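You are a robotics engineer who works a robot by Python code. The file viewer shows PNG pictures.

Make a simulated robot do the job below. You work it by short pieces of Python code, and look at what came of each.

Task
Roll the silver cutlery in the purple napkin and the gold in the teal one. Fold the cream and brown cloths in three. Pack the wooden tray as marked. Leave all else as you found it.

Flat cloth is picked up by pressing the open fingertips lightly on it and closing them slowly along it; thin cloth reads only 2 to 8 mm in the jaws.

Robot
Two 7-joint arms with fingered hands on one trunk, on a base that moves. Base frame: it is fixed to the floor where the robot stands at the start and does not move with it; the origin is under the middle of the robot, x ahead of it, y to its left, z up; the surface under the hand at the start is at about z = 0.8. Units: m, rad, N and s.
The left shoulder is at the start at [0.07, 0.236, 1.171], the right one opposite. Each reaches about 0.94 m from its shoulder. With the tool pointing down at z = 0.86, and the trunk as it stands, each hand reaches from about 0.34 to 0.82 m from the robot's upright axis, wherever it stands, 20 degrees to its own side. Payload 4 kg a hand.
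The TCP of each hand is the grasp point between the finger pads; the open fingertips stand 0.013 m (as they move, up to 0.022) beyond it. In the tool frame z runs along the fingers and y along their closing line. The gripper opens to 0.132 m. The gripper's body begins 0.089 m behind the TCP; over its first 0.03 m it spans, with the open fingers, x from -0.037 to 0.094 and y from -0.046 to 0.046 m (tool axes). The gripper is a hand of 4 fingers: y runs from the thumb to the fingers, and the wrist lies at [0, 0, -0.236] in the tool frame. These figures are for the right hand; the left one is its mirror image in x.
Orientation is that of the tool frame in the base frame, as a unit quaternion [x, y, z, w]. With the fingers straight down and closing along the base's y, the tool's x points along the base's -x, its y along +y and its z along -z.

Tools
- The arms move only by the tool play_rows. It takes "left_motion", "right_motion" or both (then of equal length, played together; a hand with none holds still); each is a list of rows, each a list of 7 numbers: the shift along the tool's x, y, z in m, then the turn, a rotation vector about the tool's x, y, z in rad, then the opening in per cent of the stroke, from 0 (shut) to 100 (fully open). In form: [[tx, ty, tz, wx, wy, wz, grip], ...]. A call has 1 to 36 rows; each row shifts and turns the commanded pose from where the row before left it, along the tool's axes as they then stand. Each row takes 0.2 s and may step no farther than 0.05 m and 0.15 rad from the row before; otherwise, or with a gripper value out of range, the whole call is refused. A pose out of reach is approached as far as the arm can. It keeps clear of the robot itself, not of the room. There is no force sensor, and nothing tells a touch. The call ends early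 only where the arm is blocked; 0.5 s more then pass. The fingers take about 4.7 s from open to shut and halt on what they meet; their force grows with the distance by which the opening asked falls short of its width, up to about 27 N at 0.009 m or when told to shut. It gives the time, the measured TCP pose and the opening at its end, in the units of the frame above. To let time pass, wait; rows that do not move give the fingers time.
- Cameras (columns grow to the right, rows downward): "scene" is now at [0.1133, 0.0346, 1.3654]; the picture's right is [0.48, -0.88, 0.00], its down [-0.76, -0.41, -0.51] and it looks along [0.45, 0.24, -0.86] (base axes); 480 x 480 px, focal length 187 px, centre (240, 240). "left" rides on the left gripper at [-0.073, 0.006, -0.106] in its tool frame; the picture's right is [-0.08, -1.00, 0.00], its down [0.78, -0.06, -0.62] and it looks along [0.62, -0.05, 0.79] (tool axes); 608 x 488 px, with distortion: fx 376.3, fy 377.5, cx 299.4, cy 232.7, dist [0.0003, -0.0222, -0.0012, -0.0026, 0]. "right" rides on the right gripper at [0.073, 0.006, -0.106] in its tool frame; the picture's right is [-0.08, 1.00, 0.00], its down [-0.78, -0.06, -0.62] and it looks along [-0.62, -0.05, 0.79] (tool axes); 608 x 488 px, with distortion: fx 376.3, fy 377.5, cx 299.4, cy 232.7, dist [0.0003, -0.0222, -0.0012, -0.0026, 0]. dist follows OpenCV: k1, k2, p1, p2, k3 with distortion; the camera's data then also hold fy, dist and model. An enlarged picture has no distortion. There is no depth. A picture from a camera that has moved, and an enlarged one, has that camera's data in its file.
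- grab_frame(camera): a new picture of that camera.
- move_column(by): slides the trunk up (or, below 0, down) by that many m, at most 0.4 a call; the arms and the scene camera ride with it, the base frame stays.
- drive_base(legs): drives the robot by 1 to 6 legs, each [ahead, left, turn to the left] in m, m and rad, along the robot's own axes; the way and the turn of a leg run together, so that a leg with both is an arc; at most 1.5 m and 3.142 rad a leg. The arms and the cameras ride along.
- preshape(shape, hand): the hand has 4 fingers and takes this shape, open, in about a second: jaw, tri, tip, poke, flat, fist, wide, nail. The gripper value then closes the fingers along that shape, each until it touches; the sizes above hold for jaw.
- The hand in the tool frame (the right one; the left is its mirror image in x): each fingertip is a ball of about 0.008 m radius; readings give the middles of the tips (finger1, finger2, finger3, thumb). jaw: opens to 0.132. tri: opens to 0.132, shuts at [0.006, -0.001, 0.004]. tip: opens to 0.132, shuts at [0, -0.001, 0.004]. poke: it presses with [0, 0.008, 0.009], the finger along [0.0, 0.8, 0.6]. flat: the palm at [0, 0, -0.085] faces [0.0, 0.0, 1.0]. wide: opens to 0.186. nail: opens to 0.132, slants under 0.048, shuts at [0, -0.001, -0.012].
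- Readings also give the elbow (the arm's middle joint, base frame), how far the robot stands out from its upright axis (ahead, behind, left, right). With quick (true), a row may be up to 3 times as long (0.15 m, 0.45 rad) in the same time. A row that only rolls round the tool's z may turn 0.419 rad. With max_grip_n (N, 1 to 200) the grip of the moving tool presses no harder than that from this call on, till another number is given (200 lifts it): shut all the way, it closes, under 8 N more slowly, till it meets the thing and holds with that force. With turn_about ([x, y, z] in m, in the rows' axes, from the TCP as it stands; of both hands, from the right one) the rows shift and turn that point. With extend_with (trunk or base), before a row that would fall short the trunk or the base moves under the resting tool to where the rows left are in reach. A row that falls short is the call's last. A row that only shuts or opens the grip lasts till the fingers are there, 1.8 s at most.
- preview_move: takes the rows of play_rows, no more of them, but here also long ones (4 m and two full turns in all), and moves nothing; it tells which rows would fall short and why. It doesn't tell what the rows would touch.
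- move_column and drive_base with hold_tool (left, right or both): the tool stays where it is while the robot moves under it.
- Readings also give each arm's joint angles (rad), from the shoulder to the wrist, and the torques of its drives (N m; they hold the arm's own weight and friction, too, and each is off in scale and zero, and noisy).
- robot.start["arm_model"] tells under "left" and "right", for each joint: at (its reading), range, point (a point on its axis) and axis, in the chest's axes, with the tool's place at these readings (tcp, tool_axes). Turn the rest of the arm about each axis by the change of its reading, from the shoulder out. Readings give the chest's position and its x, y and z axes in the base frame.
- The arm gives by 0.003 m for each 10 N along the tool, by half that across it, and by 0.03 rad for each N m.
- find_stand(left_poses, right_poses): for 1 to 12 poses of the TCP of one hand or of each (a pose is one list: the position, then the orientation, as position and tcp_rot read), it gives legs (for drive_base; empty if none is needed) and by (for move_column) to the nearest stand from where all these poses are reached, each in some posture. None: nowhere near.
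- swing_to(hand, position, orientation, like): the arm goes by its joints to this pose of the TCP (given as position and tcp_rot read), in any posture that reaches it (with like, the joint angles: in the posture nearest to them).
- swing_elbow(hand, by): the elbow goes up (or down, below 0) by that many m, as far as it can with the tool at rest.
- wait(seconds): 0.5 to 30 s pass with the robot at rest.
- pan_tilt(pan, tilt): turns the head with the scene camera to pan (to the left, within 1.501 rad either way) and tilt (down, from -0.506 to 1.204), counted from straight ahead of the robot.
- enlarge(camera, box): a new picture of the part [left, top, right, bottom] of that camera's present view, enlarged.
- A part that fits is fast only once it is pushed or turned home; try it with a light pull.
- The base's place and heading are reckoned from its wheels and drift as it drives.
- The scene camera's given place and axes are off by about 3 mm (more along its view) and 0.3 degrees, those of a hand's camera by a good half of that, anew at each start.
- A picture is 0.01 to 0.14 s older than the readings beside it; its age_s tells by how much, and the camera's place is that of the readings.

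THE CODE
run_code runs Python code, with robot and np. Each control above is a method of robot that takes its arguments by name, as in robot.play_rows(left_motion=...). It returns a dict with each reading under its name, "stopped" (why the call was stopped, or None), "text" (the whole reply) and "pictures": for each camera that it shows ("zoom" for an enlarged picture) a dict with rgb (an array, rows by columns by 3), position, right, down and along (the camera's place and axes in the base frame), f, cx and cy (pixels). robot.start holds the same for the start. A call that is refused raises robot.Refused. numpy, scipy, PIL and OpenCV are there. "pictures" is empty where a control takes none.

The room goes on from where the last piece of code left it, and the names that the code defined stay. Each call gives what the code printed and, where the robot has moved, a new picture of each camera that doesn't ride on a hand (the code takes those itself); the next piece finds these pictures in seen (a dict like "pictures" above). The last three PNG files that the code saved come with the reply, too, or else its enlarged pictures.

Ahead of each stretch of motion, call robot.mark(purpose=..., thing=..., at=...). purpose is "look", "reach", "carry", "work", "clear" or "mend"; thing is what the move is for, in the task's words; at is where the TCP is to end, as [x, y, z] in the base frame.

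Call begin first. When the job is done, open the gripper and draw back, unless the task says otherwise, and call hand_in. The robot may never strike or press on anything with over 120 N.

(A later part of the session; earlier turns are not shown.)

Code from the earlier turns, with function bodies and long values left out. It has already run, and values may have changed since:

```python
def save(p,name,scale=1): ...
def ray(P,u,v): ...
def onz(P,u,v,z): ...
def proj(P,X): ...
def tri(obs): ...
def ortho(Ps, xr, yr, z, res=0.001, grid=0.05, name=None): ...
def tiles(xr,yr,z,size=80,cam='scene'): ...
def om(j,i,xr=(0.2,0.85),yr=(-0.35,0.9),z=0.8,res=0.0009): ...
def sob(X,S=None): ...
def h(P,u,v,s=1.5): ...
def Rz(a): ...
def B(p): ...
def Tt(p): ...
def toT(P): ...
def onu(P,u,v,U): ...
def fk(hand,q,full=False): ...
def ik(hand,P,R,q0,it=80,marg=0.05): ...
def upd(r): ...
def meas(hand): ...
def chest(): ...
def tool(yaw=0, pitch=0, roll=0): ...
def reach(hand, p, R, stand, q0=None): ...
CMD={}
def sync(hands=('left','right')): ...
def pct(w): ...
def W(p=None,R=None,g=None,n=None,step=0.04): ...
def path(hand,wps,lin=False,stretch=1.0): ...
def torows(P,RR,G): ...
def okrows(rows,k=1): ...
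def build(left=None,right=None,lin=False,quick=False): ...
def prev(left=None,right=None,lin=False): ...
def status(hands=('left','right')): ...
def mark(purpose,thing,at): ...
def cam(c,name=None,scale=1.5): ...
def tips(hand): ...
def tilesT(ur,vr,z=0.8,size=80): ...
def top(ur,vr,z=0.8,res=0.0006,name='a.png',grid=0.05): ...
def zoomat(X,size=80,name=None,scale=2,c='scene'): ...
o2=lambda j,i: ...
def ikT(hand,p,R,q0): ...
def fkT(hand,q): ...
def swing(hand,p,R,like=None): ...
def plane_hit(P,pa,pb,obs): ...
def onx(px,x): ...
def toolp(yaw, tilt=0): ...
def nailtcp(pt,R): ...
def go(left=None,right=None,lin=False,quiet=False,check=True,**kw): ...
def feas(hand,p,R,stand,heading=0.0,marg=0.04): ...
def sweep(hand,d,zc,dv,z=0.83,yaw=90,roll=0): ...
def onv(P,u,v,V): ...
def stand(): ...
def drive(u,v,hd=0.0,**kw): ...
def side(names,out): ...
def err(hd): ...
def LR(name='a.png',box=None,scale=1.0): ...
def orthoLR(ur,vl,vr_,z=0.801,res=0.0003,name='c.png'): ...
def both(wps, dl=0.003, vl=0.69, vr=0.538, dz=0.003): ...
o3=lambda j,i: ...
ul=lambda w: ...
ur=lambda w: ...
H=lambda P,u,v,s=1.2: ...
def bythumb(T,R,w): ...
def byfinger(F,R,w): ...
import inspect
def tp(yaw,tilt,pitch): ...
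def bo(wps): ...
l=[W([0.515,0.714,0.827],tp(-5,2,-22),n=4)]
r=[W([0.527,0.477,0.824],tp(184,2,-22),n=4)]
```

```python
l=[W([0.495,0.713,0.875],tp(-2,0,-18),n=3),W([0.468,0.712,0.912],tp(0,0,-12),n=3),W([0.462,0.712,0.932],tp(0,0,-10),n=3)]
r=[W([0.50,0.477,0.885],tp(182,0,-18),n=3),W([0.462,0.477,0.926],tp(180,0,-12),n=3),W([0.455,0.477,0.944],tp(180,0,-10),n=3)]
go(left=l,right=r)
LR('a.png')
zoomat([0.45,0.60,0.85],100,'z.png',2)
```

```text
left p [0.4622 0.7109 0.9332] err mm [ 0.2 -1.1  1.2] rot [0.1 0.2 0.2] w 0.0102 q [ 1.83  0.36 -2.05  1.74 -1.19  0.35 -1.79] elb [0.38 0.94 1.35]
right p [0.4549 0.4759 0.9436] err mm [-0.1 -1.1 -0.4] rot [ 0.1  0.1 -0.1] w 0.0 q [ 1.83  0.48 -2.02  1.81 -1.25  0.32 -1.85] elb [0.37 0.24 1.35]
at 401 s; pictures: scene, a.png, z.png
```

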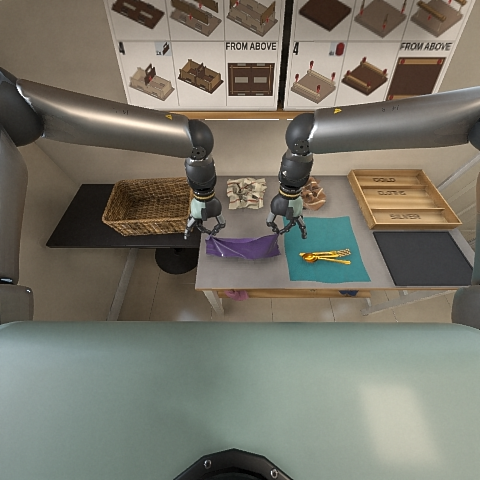

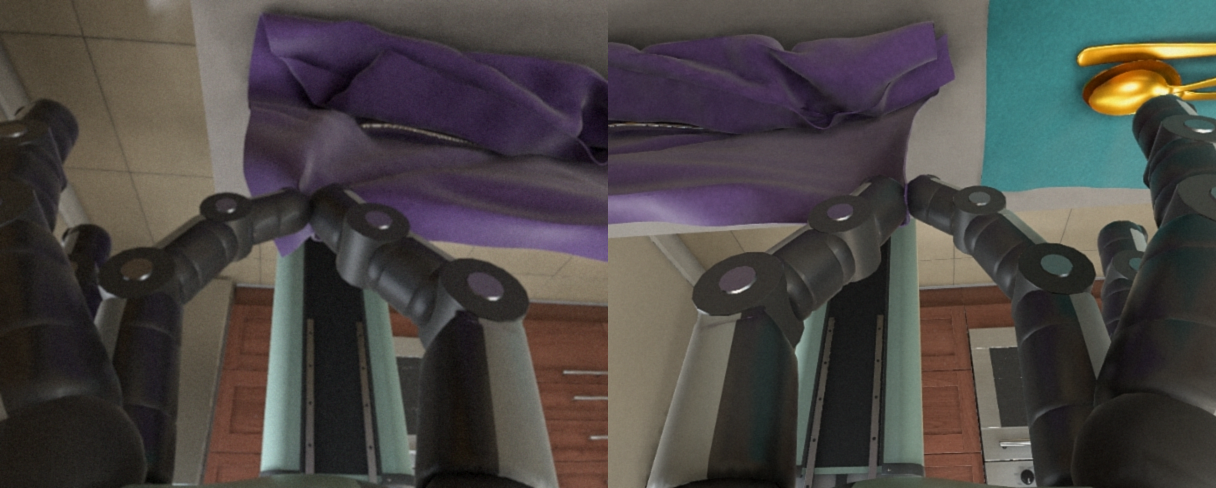

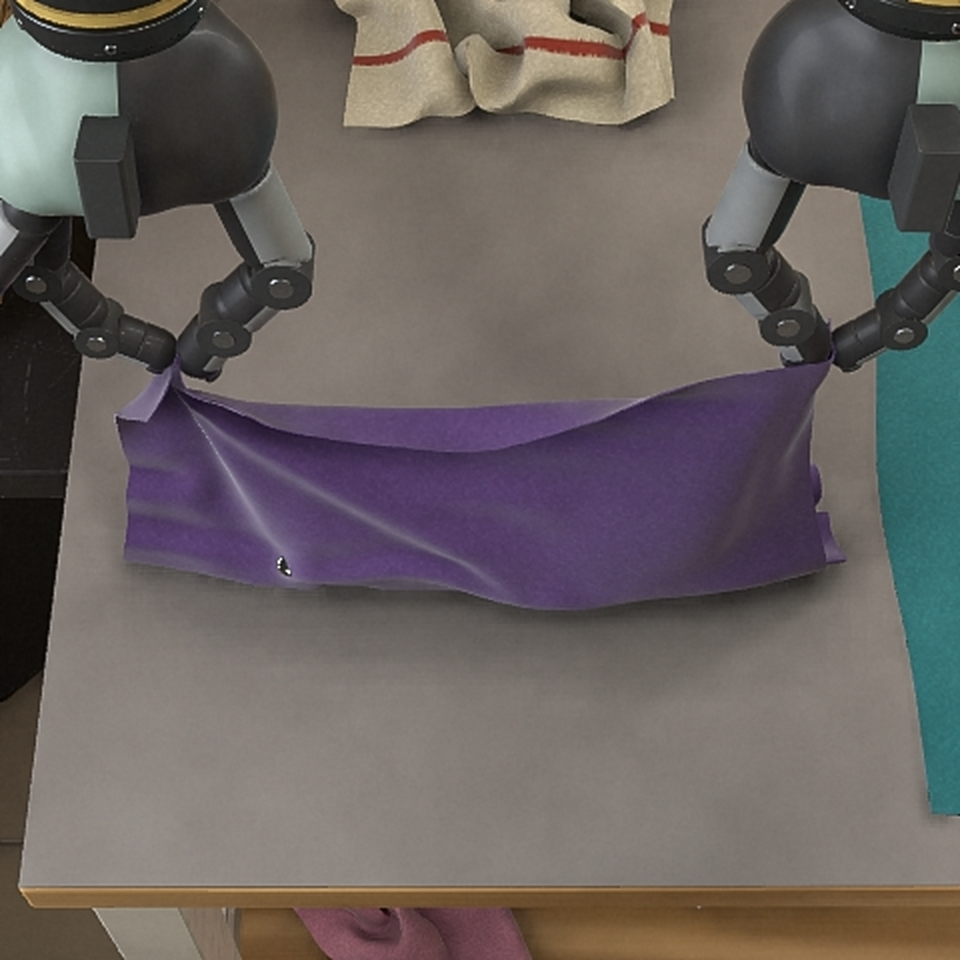

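```python
Lz=toT(robot.enlarge(camera='left',box=[230,0,608,240])['pictures']['zoom']); save(Lz,'l.png',2)
Rz_=toT(robot.enlarge(camera='right',box=[0,0,370,240])['pictures']['zoom']); save(Rz_,'r.png',2)
```

```text
at 401 s; pictures: l.png, r.png
```

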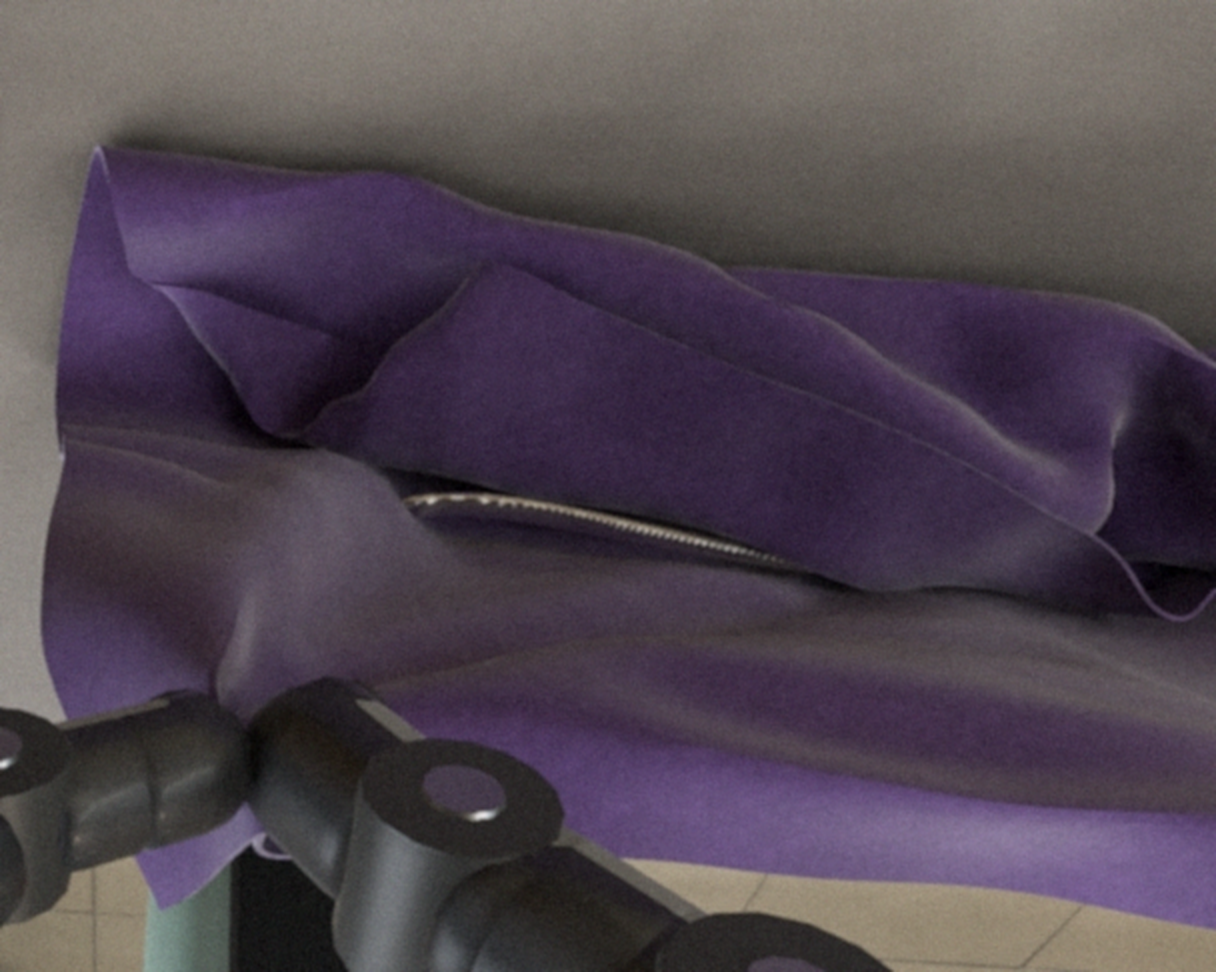

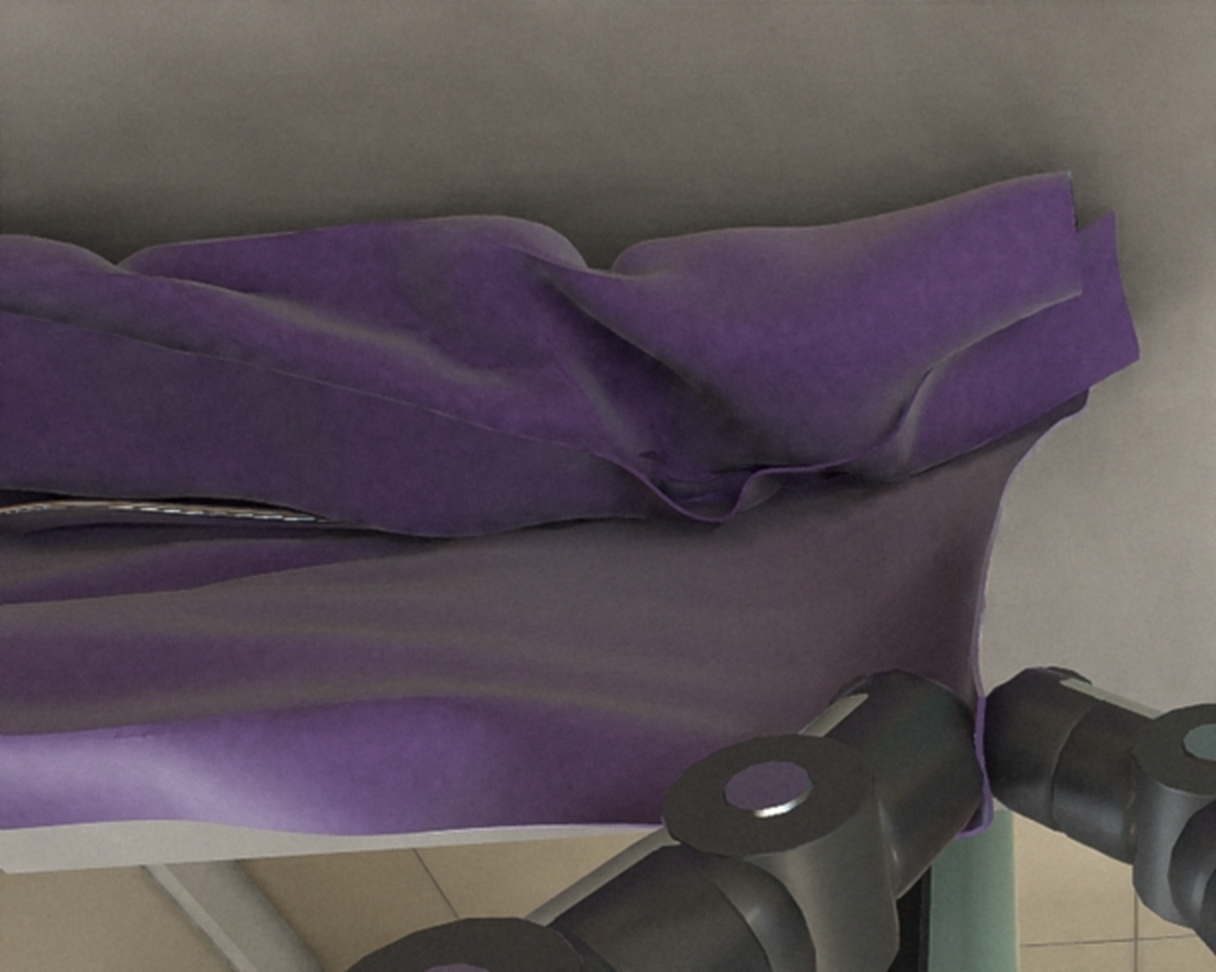

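```python
l=[W([0.50,0.712,0.915],tp(-2,0,-15),n=2),W([0.535,0.712,0.875],tp(-4,0,-20),n=3),W([0.545,0.712,0.828],tp(-5,2,-22),n=3)]
r=[W([0.497,0.477,0.925],tp(182,0,-15),n=2),W([0.535,0.477,0.878],tp(183,0,-20),n=3),W([0.545,0.477,0.825],tp(184,2,-22),n=3)]
go(left=l,right=r)
top((0.34,0.60),(0.42,0.80),0.81,0.0004,'t1.png',0.02)
mark('clear','purple napkin',[0.56,0.47,0.88])
pL=CMD['left'][0]; pR=CMD['right'][0]
go(left=[W(pL+[0,0.005,0],None,pct(0.03),n=6),W(pL+[0.018,0.008,0.055],tp(5,0,-10),pct(0.045),n=4)],
   right=[W(pR+[0,-0.003,0],None,pct(0.03),n=6),W(pR+[0.018,-0.008,0.055],tp(175,0,-10),pct(0.045),n=4)])
top((0.34,0.60),(0.42,0.80),0.81,0.0004,'t2.png',0.02)
LR('a.png')
```

```text
left p [0.5464 0.7108 0.8285] err mm [ 1.4 -1.2  0.5] rot [ 0.1 -0.4  0.1] w 0.0102 q [ 1.56 -0.08 -2.42  0.81 -1.17  0.84 -2.33] elb [0.4  0.8  1.25]
right p [0.5461 0.4759 0.8244] err mm [ 1.1 -1.1 -0.6] rot [-0.3 -0.3 -0.2] w 0.0 q [ 1.54  0.   -2.37  0.82 -1.24  0.76 -2.41] elb [0.4  0.4  1.25]
left p [0.563  0.7186 0.8846] err mm [ 0.  -1.4  1.6] rot [ 0.2  0.1 -0. ] w 0.0433 q [ 1.7   0.18 -2.16  1.21 -1.17  0.46 -2.01] elb [0.4  0.88 1.31]
right p [0.5638 0.4677 0.8796] err mm [ 0.8 -1.3 -0.4] rot [ 0.2 -0.4 -0. ] w 0.044 q [ 1.68  0.27 -2.12  1.24 -1.2   0.4  -2.09] elb [0.39 0.31 1.3 ]
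at 407 s; pictures: scene, t1.png, t2.png, a.png
```

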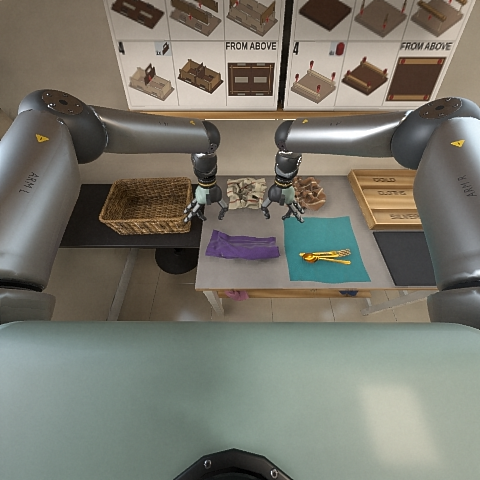

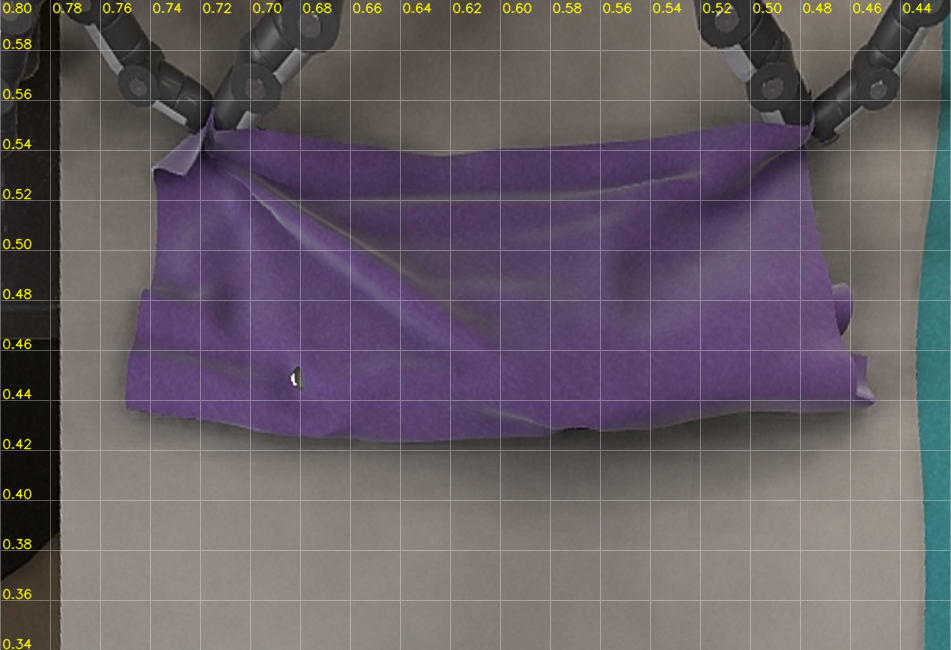

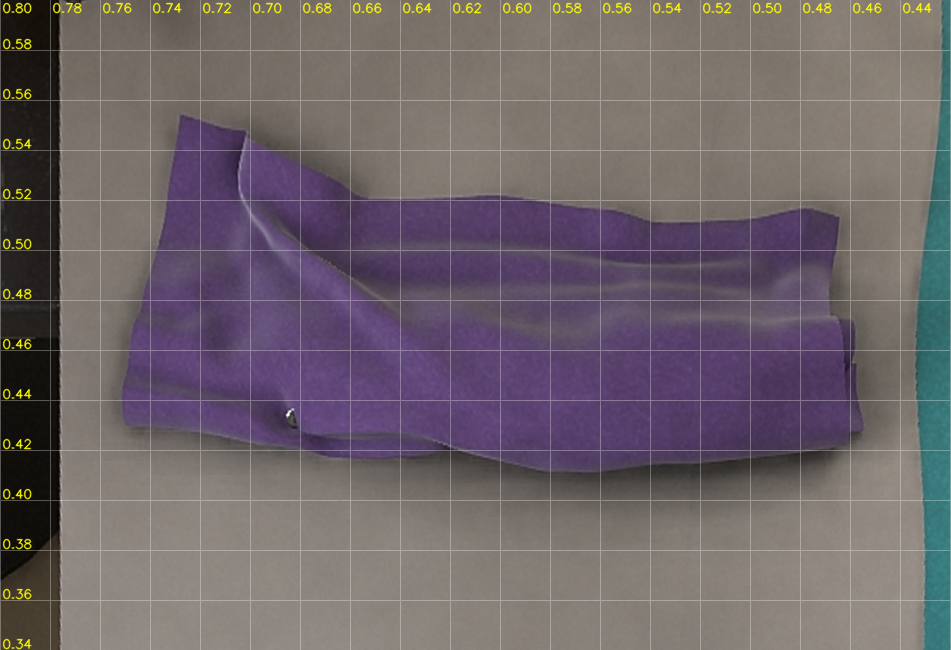

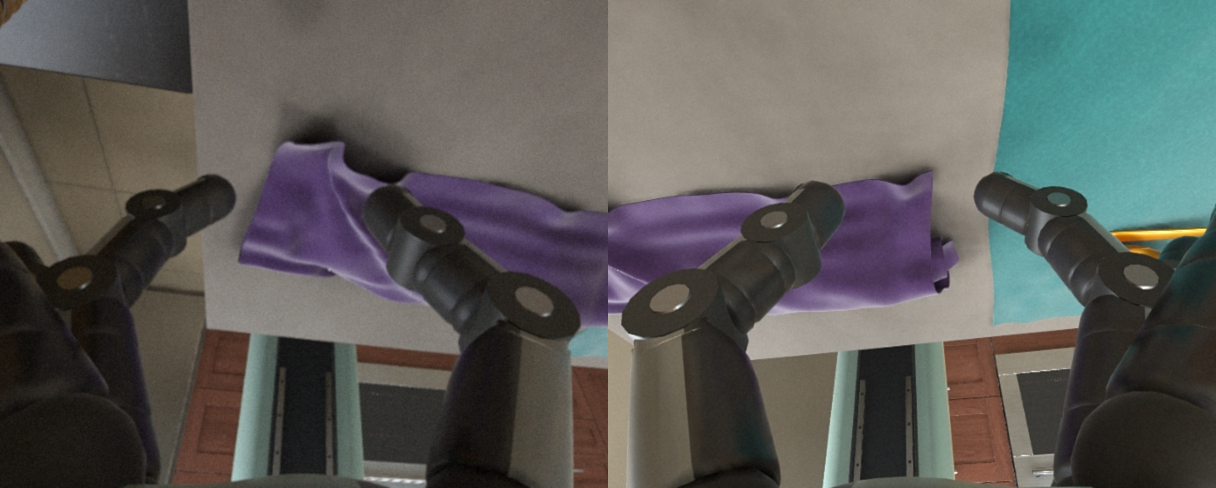

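```python
mark('reach','purple roll, both ends',[0.446,0.482,0.8145])
g=pct(0.064)
RL=tool(90,-2); RR=tool(90,-2)
go(left=[W([0.50,0.718,0.875],tool(55,-5),g,n=6),W([0.461,0.717,0.845],RL,g,n=5)],
   right=[W([0.49,0.478,0.872],tool(125,-5),g,n=6),W([0.446,0.482,0.842],RR,g,n=5)])
LR('a.png')
L,Rr=orthoLR((0.38,0.56),(0.64,0.78),(0.43,0.57),z=0.81,res=0.0003,name='c.png')
```

```text
left p [0.461  0.7163 0.8464] err mm [ 0.  -0.7  1.4] rot [-0.3 -0.1  0. ] w 0.0637 q [ 1.54  0.43 -1.92  1.76 -1.22 -0.06 -0.26] elb [0.38 0.97 1.26]
right p [0.4459 0.481  0.8417] err mm [-0.1 -1.  -0.3] rot [ 0.1 -0.1 -0.2] w 0.0631 q [ 1.51  0.52 -1.9   1.83 -1.24 -0.11 -0.28] elb [0.37 0.23 1.25]
at 411 s; pictures: scene, a.png, c.png
```

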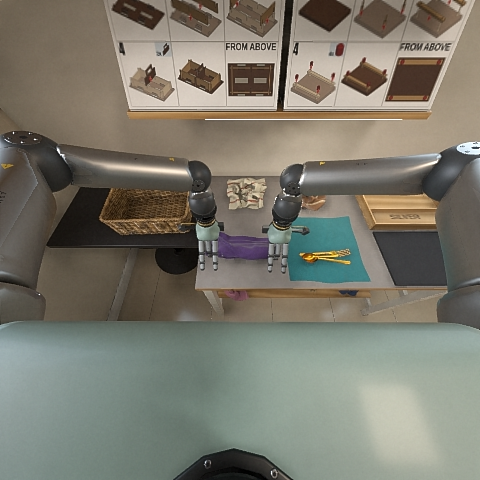

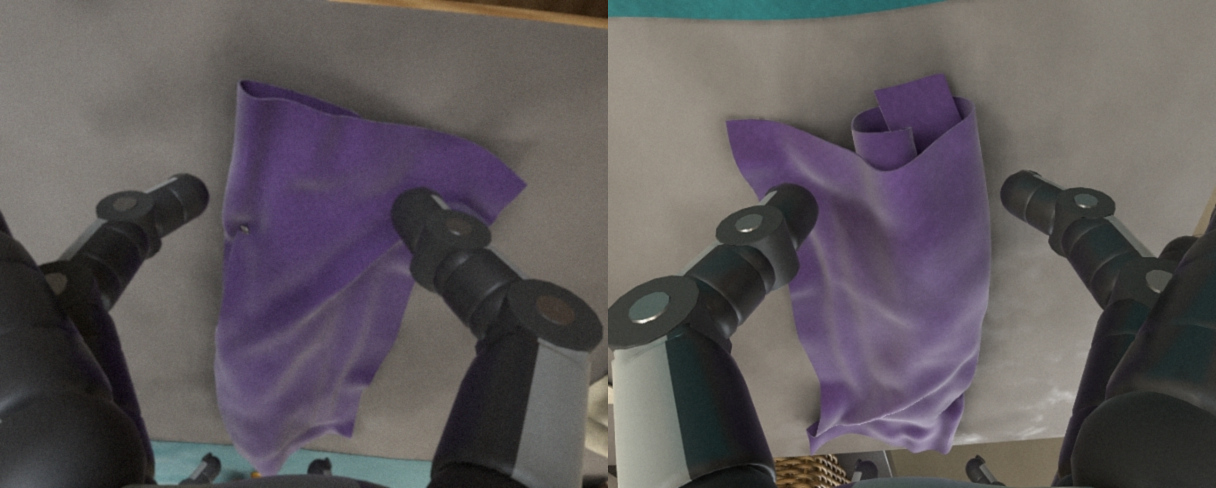

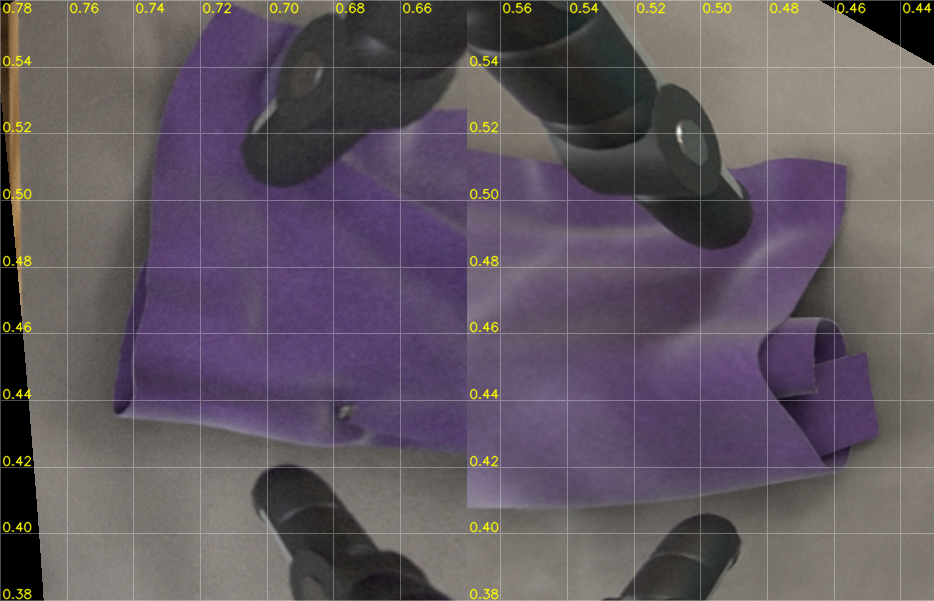

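```python
pL=np.array([0.459,0.719,0.815]); pR=np.array([0.44,0.484,0.8135])
RL=tool(90,-1); RR=tool(90,-1)
go(left=[W(pL,RL,n=4)],right=[W(pR,RR,n=4)])
mark('work','purple roll, turn it onto its tail',pR)
go(left=[W(g=0,n=12),W(n=2)],right=[W(g=0,n=12),W(n=2)],max_grip_n=20)
print(tips('left').round(4),tips('right').round(4))
LR('a.png')
go(left=[W(pL+[-0.005,0.002,0.025],RL,n=4)],right=[W(pR+[-0.003,-0.002,0.025],RR,n=4)])
LR('b.png')
zoomat([0.45,0.60,0.82],100,'z.png',2)
```

```text
left p [0.4587 0.7181 0.8165] err mm [-0.3 -0.9  1.5] rot [ 0.  -0.2  0.1] w 0.0636 q [ 1.5   0.42 -1.96  1.73 -1.18 -0.12 -0.27] elb [0.38 0.96 1.24]
right p [0.4406 0.483  0.8133] err mm [ 0.6 -1.  -0.2] rot [-0.   0.1 -0.1] w 0.0631 q [ 1.48  0.51 -1.95  1.81 -1.18 -0.16 -0.29] elb [0.37 0.23 1.24]
left p [0.4594 0.7182 0.8162] err mm [ 0.4 -0.8  1.2] rot [ 0.1 -0.1  0. ] w 0.0097 q [ 1.5   0.42 -1.96  1.73 -1.18 -0.12 -0.27] elb [0.38 0.96 1.24]
right p [0.4402 0.4827 0.8132] err mm [ 0.2 -1.3 -0.3] rot [-0.   0.1 -0.1] w 0.0096 q [ 1.48  0.51 -1.95  1.81 -1.18 -0.16 -0.29] elb [0.37 0.23 1.24]
[[0.3823 0.7421 0.8131]
 [0.4548 0.7183 0.8146]
 [0.3773 0.6953 0.816 ]
 [0.4721 0.7183 0.8142]] [[0.3532 0.4601 0.8143]
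 [0.4344 0.4823 0.8125]
 [0.3518 0.5054 0.8157]
 [0.4535 0.4822 0.8102]]
left p [0.4544 0.7195 0.8409] err mm [ 0.4 -1.5  0.9] rot [ 0.  -0.2  0. ] w 0.0097 q [ 1.55  0.44 -1.95  1.79 -1.2  -0.09 -0.23] elb [0.38 0.97 1.26]
right p [0.4371 0.4802 0.8378] err mm [ 0.1 -1.8 -0.7] rot [ 0.1  0.1 -0.3] w 0.0096 q [ 1.52  0.53 -1.92  1.87 -1.23 -0.14 -0.25] elb [0.37 0.23 1.25]
at 419 s; pictures: scene, a.png, b.png, z.png
```

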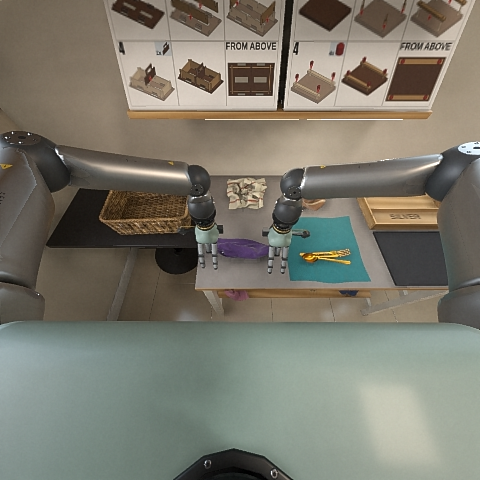

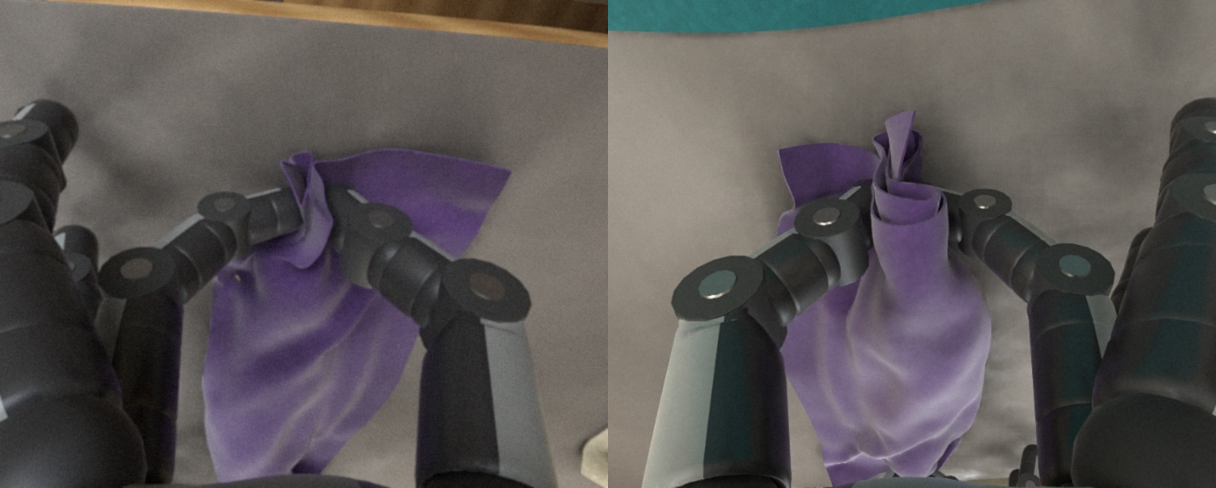

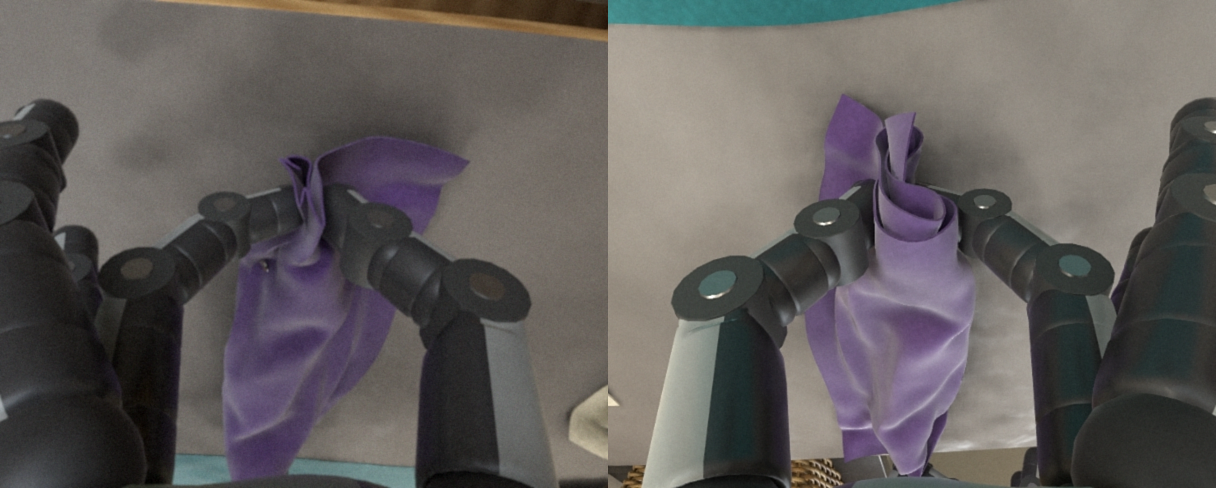

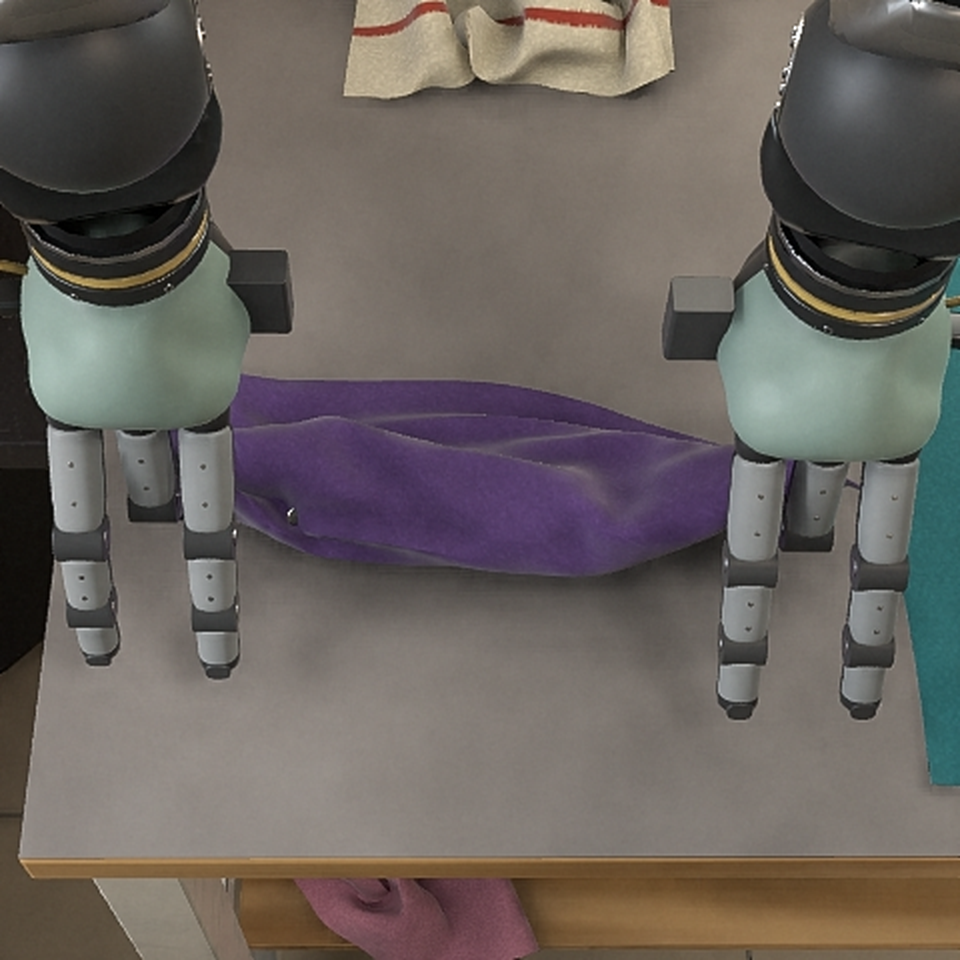

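```python
go(left=[W([0.42,0.722,0.875],tool(90,-8),n=3),W([0.365,0.723,0.895],tool(90,-20),n=4)],
   right=[W([0.408,0.481,0.872],tool(90,-8),n=3),W([0.357,0.481,0.89],tool(90,-20),n=4)])
LR('b.png')
zoomat([0.37,0.60,0.86],100,'z.png',2)
```

```text
left p [0.3652 0.7217 0.8955] err mm [ 0.2 -1.3  0.5] rot [-0.  -0.2 -0. ] w 0.0094 q [ 1.68  0.45 -1.99  1.91 -1.24  0.31 -0.14] elb [0.38 0.97 1.3 ]
right p [0.3572 0.479  0.8893] err mm [ 0.2 -2.  -0.7] rot [-0.2 -0.1 -0.2] w 0.0095 q [ 1.66  0.52 -1.98  1.95 -1.26  0.27 -0.18] elb [0.37 0.23 1.29]
at 422 s; pictures: scene, b.png, z.png
```

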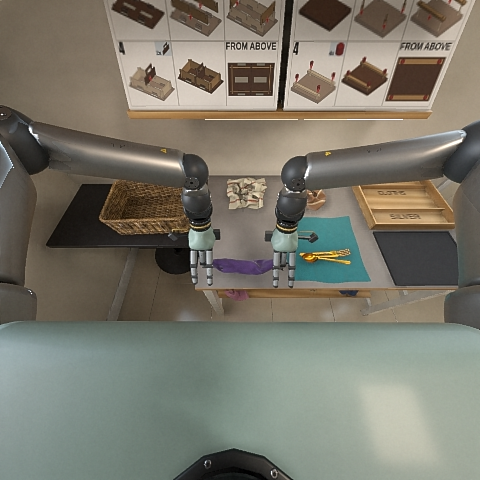

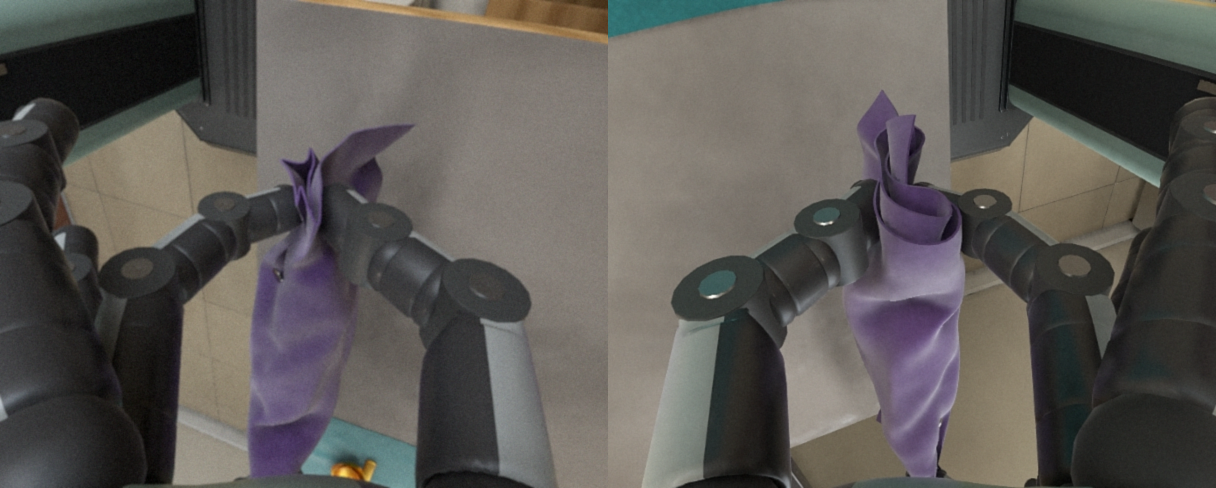

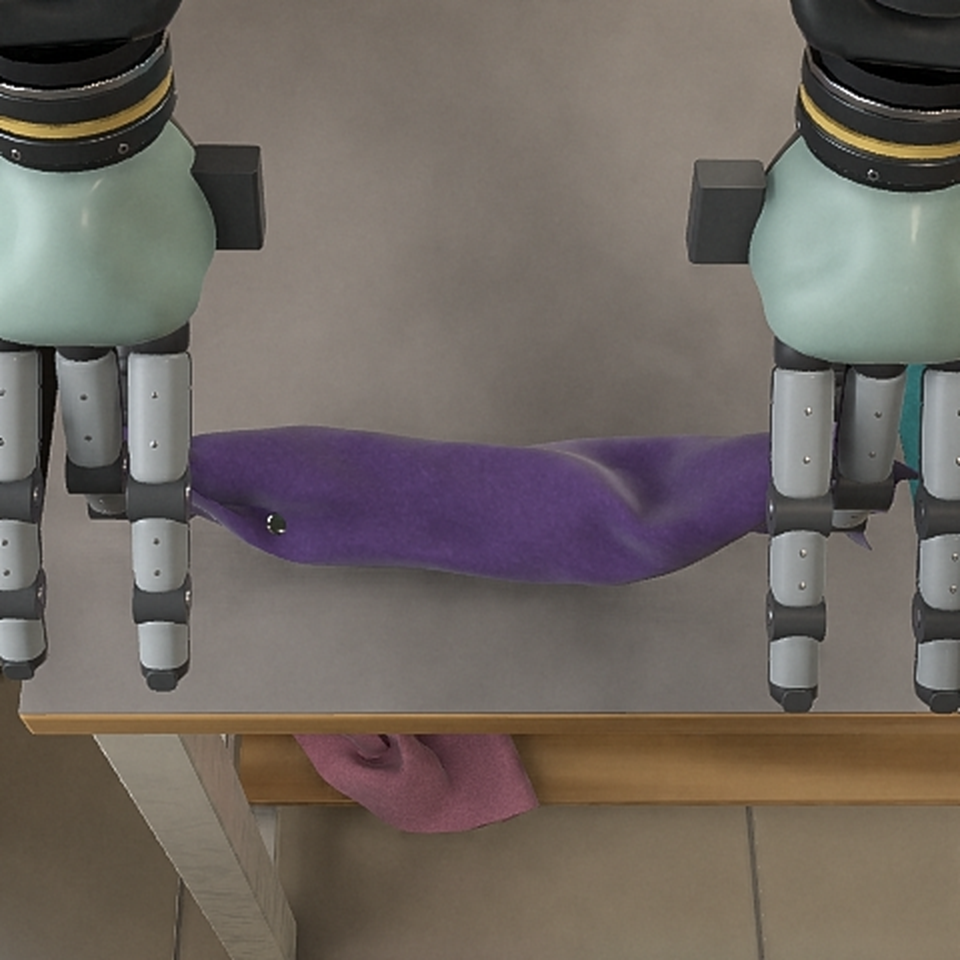

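```python
P=[(0.335,0.868,-24,3),(0.355,0.848,-24,2),(0.38,0.832,-16,3),(0.398,0.8215,-6,3)]
go(left=[W([u+0.008,0.723,z+0.004],tool(90,p),n=n) for u,z,p,n in P],right=[W([u,0.481,z],tool(90,p),n=n) for u,z,p,n in P])
LR('a.png')
top((0.30,0.50),(0.42,0.80),0.81,0.0004,'t1.png',0.02)
```

```text
left p [0.4059 0.7213 0.8257] err mm [-0.1 -1.7  0.2] rot [ 0.1 -0.2  0.1] w 0.0094 q [ 1.58  0.42 -2.07  1.87 -1.1  -0.03 -0.15] elb [0.38 0.97 1.27]
right p [0.398  0.4793 0.8206] err mm [ 0.  -1.7 -0.9] rot [-0.1 -0.3 -0. ] w 0.0095 q [ 1.55  0.5  -2.05  1.91 -1.13 -0.08 -0.2 ] elb [0.37 0.24 1.26]
at 427 s; pictures: scene, a.png, t1.png
```

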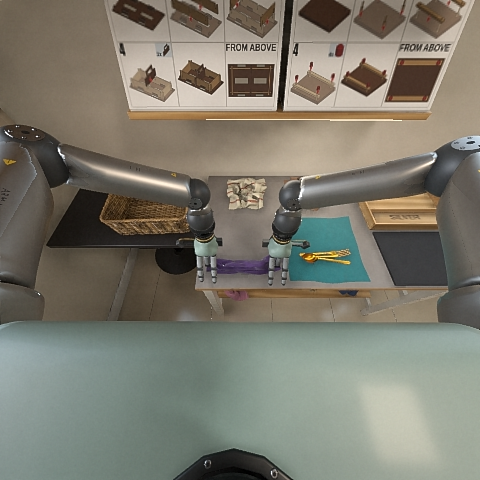

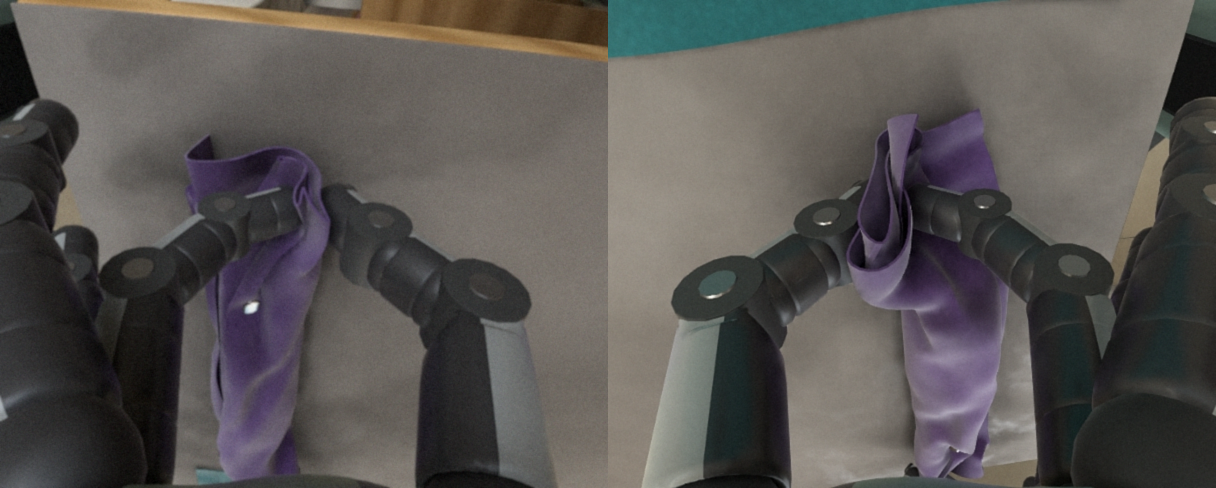

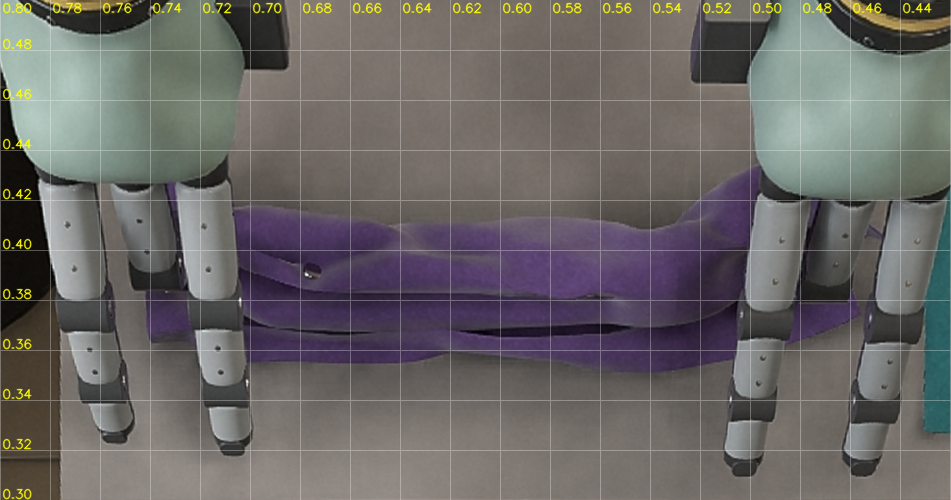

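```python
pL=np.array([0.39,0.723,0.8245]); pR=np.array([0.382,0.481,0.821]); R=tool(90,-2)
go(left=[W(pL,R,n=3)],right=[W(pR,R,n=3)])
mark('clear','purple roll',[0.385,0.47,0.89])
go(left=[W(g=pct(0.04),n=7),W(pL+[0.0,0.004,0.07],R,pct(0.06),n=4)],right=[W(g=pct(0.04),n=7),W(pR+[0.0,-0.01,0.07],R,pct(0.06),n=4)],max_grip_n=200)
LR('a.png')
top((0.30,0.50),(0.42,0.80),0.81,0.0004,'t1.png',0.02)
```

```text
left p [0.3901 0.7215 0.8254] err mm [ 0.1 -1.5  0.9] rot [ 0.1 -0.1  0.1] w 0.0094 q [ 1.59  0.44 -2.08  1.98 -1.1  -0.15 -0.07] elb [0.38 0.97 1.27]
right p [0.3828 0.4795 0.8207] err mm [ 0.8 -1.5 -0.3] rot [-0.1  0.  -0.1] w 0.0095 q [ 1.57  0.52 -2.08  2.02 -1.11 -0.18 -0.12] elb [0.37 0.23 1.26]
left p [0.3897 0.7258 0.8952] err mm [-0.3 -1.2  0.7] rot [0. 0. 0.] w 0.058 q [ 1.72  0.48 -2.01  2.09 -1.18 -0.03  0.  ] elb [0.37 0.99 1.32]
right p [0.3817 0.4692 0.89  ] err mm [-0.3 -1.8 -1. ] rot [ 0.   0.  -0.1] w 0.058 q [ 1.7   0.58 -2.02  2.14 -1.2  -0.07 -0.06] elb [0.36 0.21 1.31]
at 433 s; pictures: scene, a.png, t1.png
```

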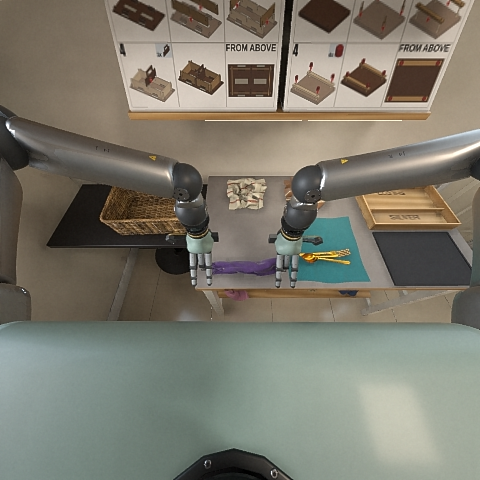

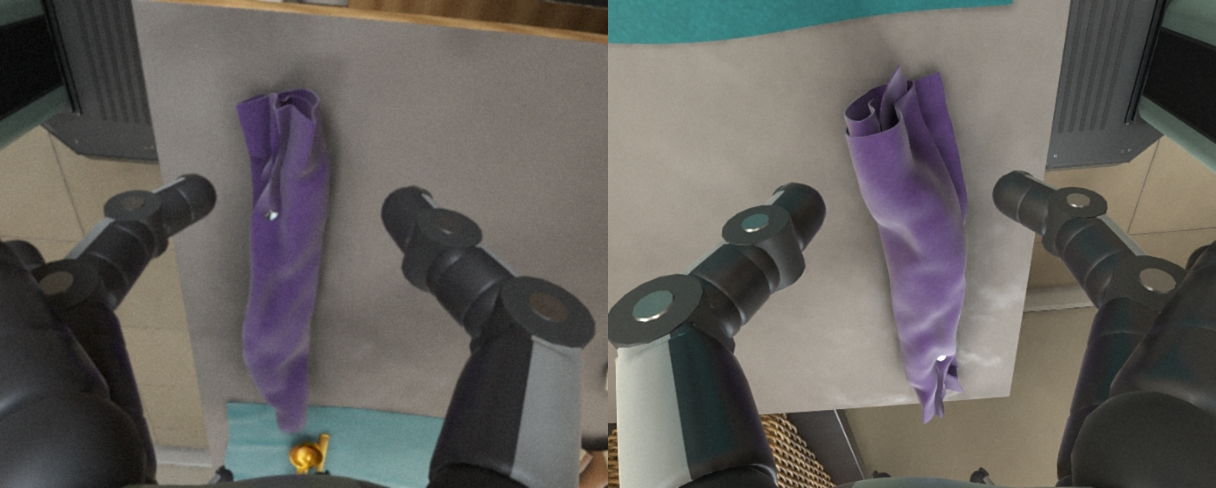

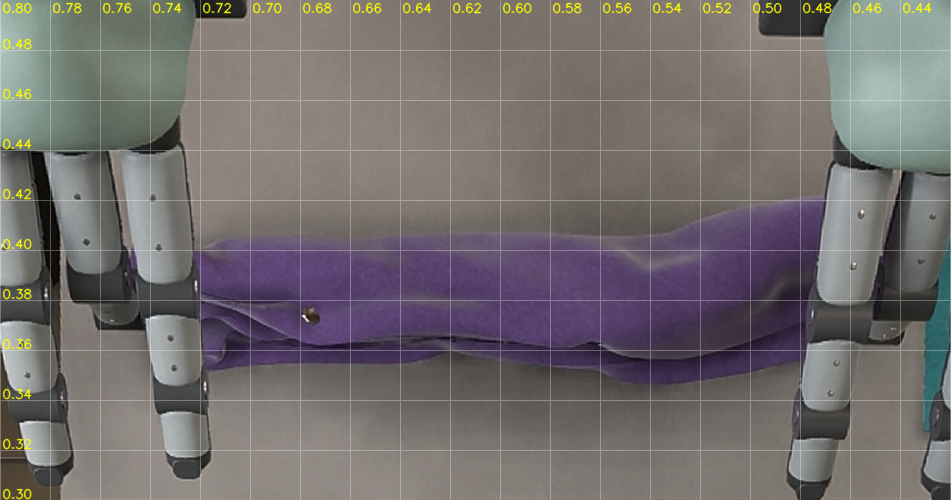

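```python
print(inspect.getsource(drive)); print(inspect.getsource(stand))
mark('reach','teal napkin',[0.34,0.16,0.85])
drive(-0.014,0.275)
print(stand())
top((0.26,0.92),(-0.05,0.60),0.803,0.0007,'top.png',0.05)
```

```text
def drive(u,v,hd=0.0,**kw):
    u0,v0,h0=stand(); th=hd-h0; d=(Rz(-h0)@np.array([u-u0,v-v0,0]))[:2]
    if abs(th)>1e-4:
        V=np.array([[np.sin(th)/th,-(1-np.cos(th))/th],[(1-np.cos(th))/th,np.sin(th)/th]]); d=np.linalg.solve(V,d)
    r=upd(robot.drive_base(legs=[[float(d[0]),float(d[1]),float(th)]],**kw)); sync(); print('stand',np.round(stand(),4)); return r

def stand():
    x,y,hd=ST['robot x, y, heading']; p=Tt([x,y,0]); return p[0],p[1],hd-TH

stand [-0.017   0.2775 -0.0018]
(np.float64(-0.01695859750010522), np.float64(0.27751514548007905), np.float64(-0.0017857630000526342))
at 435 s; pictures: scene, top.png
```

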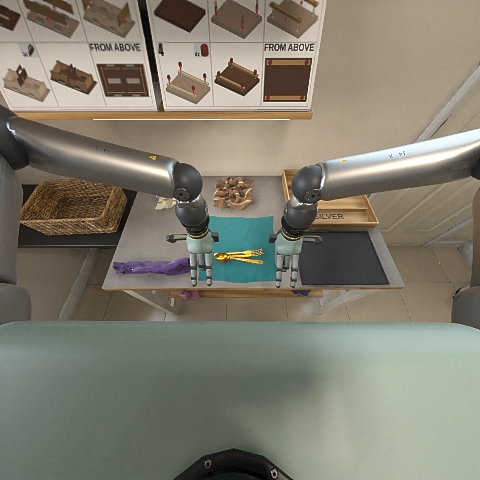

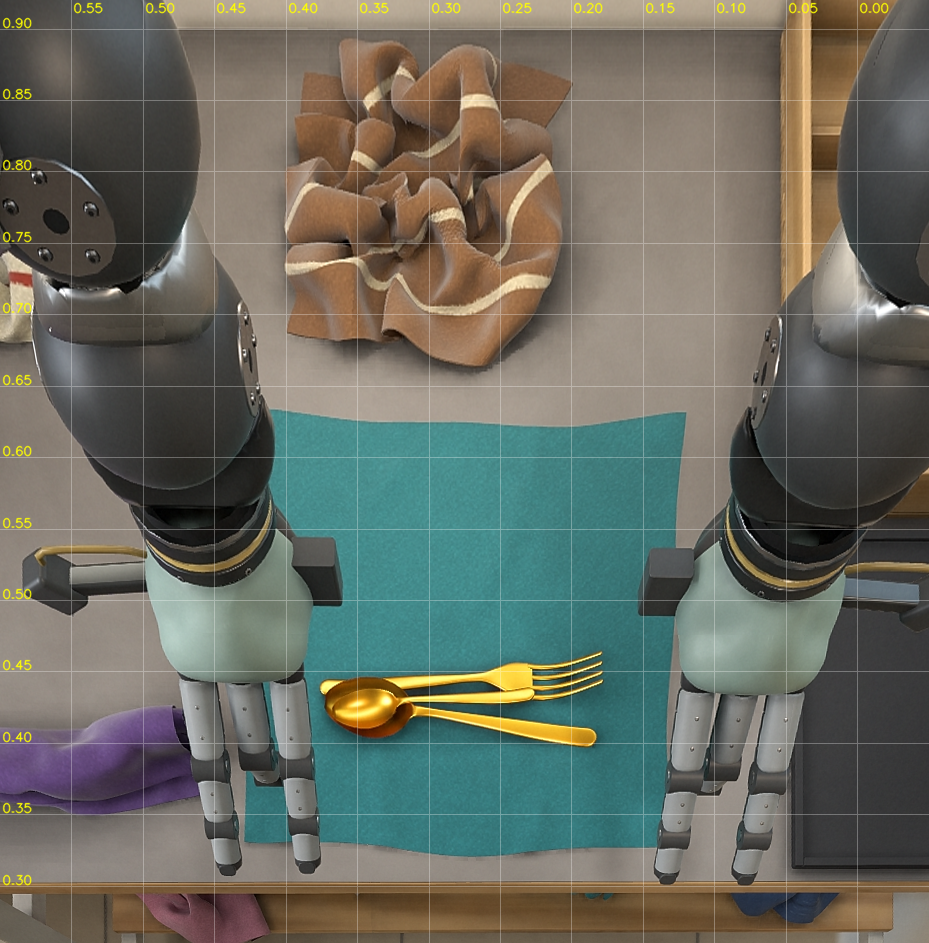

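```python
RL=tool(30,0); RR=tool(150,0); w=0.054
pL=byfinger([0.343,0.412,0.84],RL,w); pR=byfinger([0.336,0.138,0.838],RR,w)
mark('reach','teal napkin, near corners',pR)
go(left=[W(pL+[0.01,0,0.025],tool(50),pct(w),n=6),W(pL,RL,pct(w),n=3)],right=[W(pR+[0.01,-0.01,0.025],tool(130),pct(w),n=6),W(pR,RR,pct(w),n=3)])
L,Rr=orthoLR((0.28,0.42),(0.32,0.48),(0.08,0.24),z=0.803,res=0.0003,name='c.png')
```

```text
left p [0.3601 0.3827 0.8451] err mm [-0.4  1.   0.1] rot [-0.   0.1 -0.2] w 0.0551 q [ 1.67  0.42 -2.15  2.13 -1.06 -0.19 -0.99] elb [0.38 0.62 1.3 ]
right p [0.3534 0.1685 0.8424] err mm [-0.1  0.2 -0.6] rot [-0.3  0.3  0.3] w 0.0538 q [ 1.64  0.41 -2.12  2.13 -1.09 -0.21 -0.97] elb [ 0.38 -0.08  1.29]
at 438 s; pictures: scene, c.png
```

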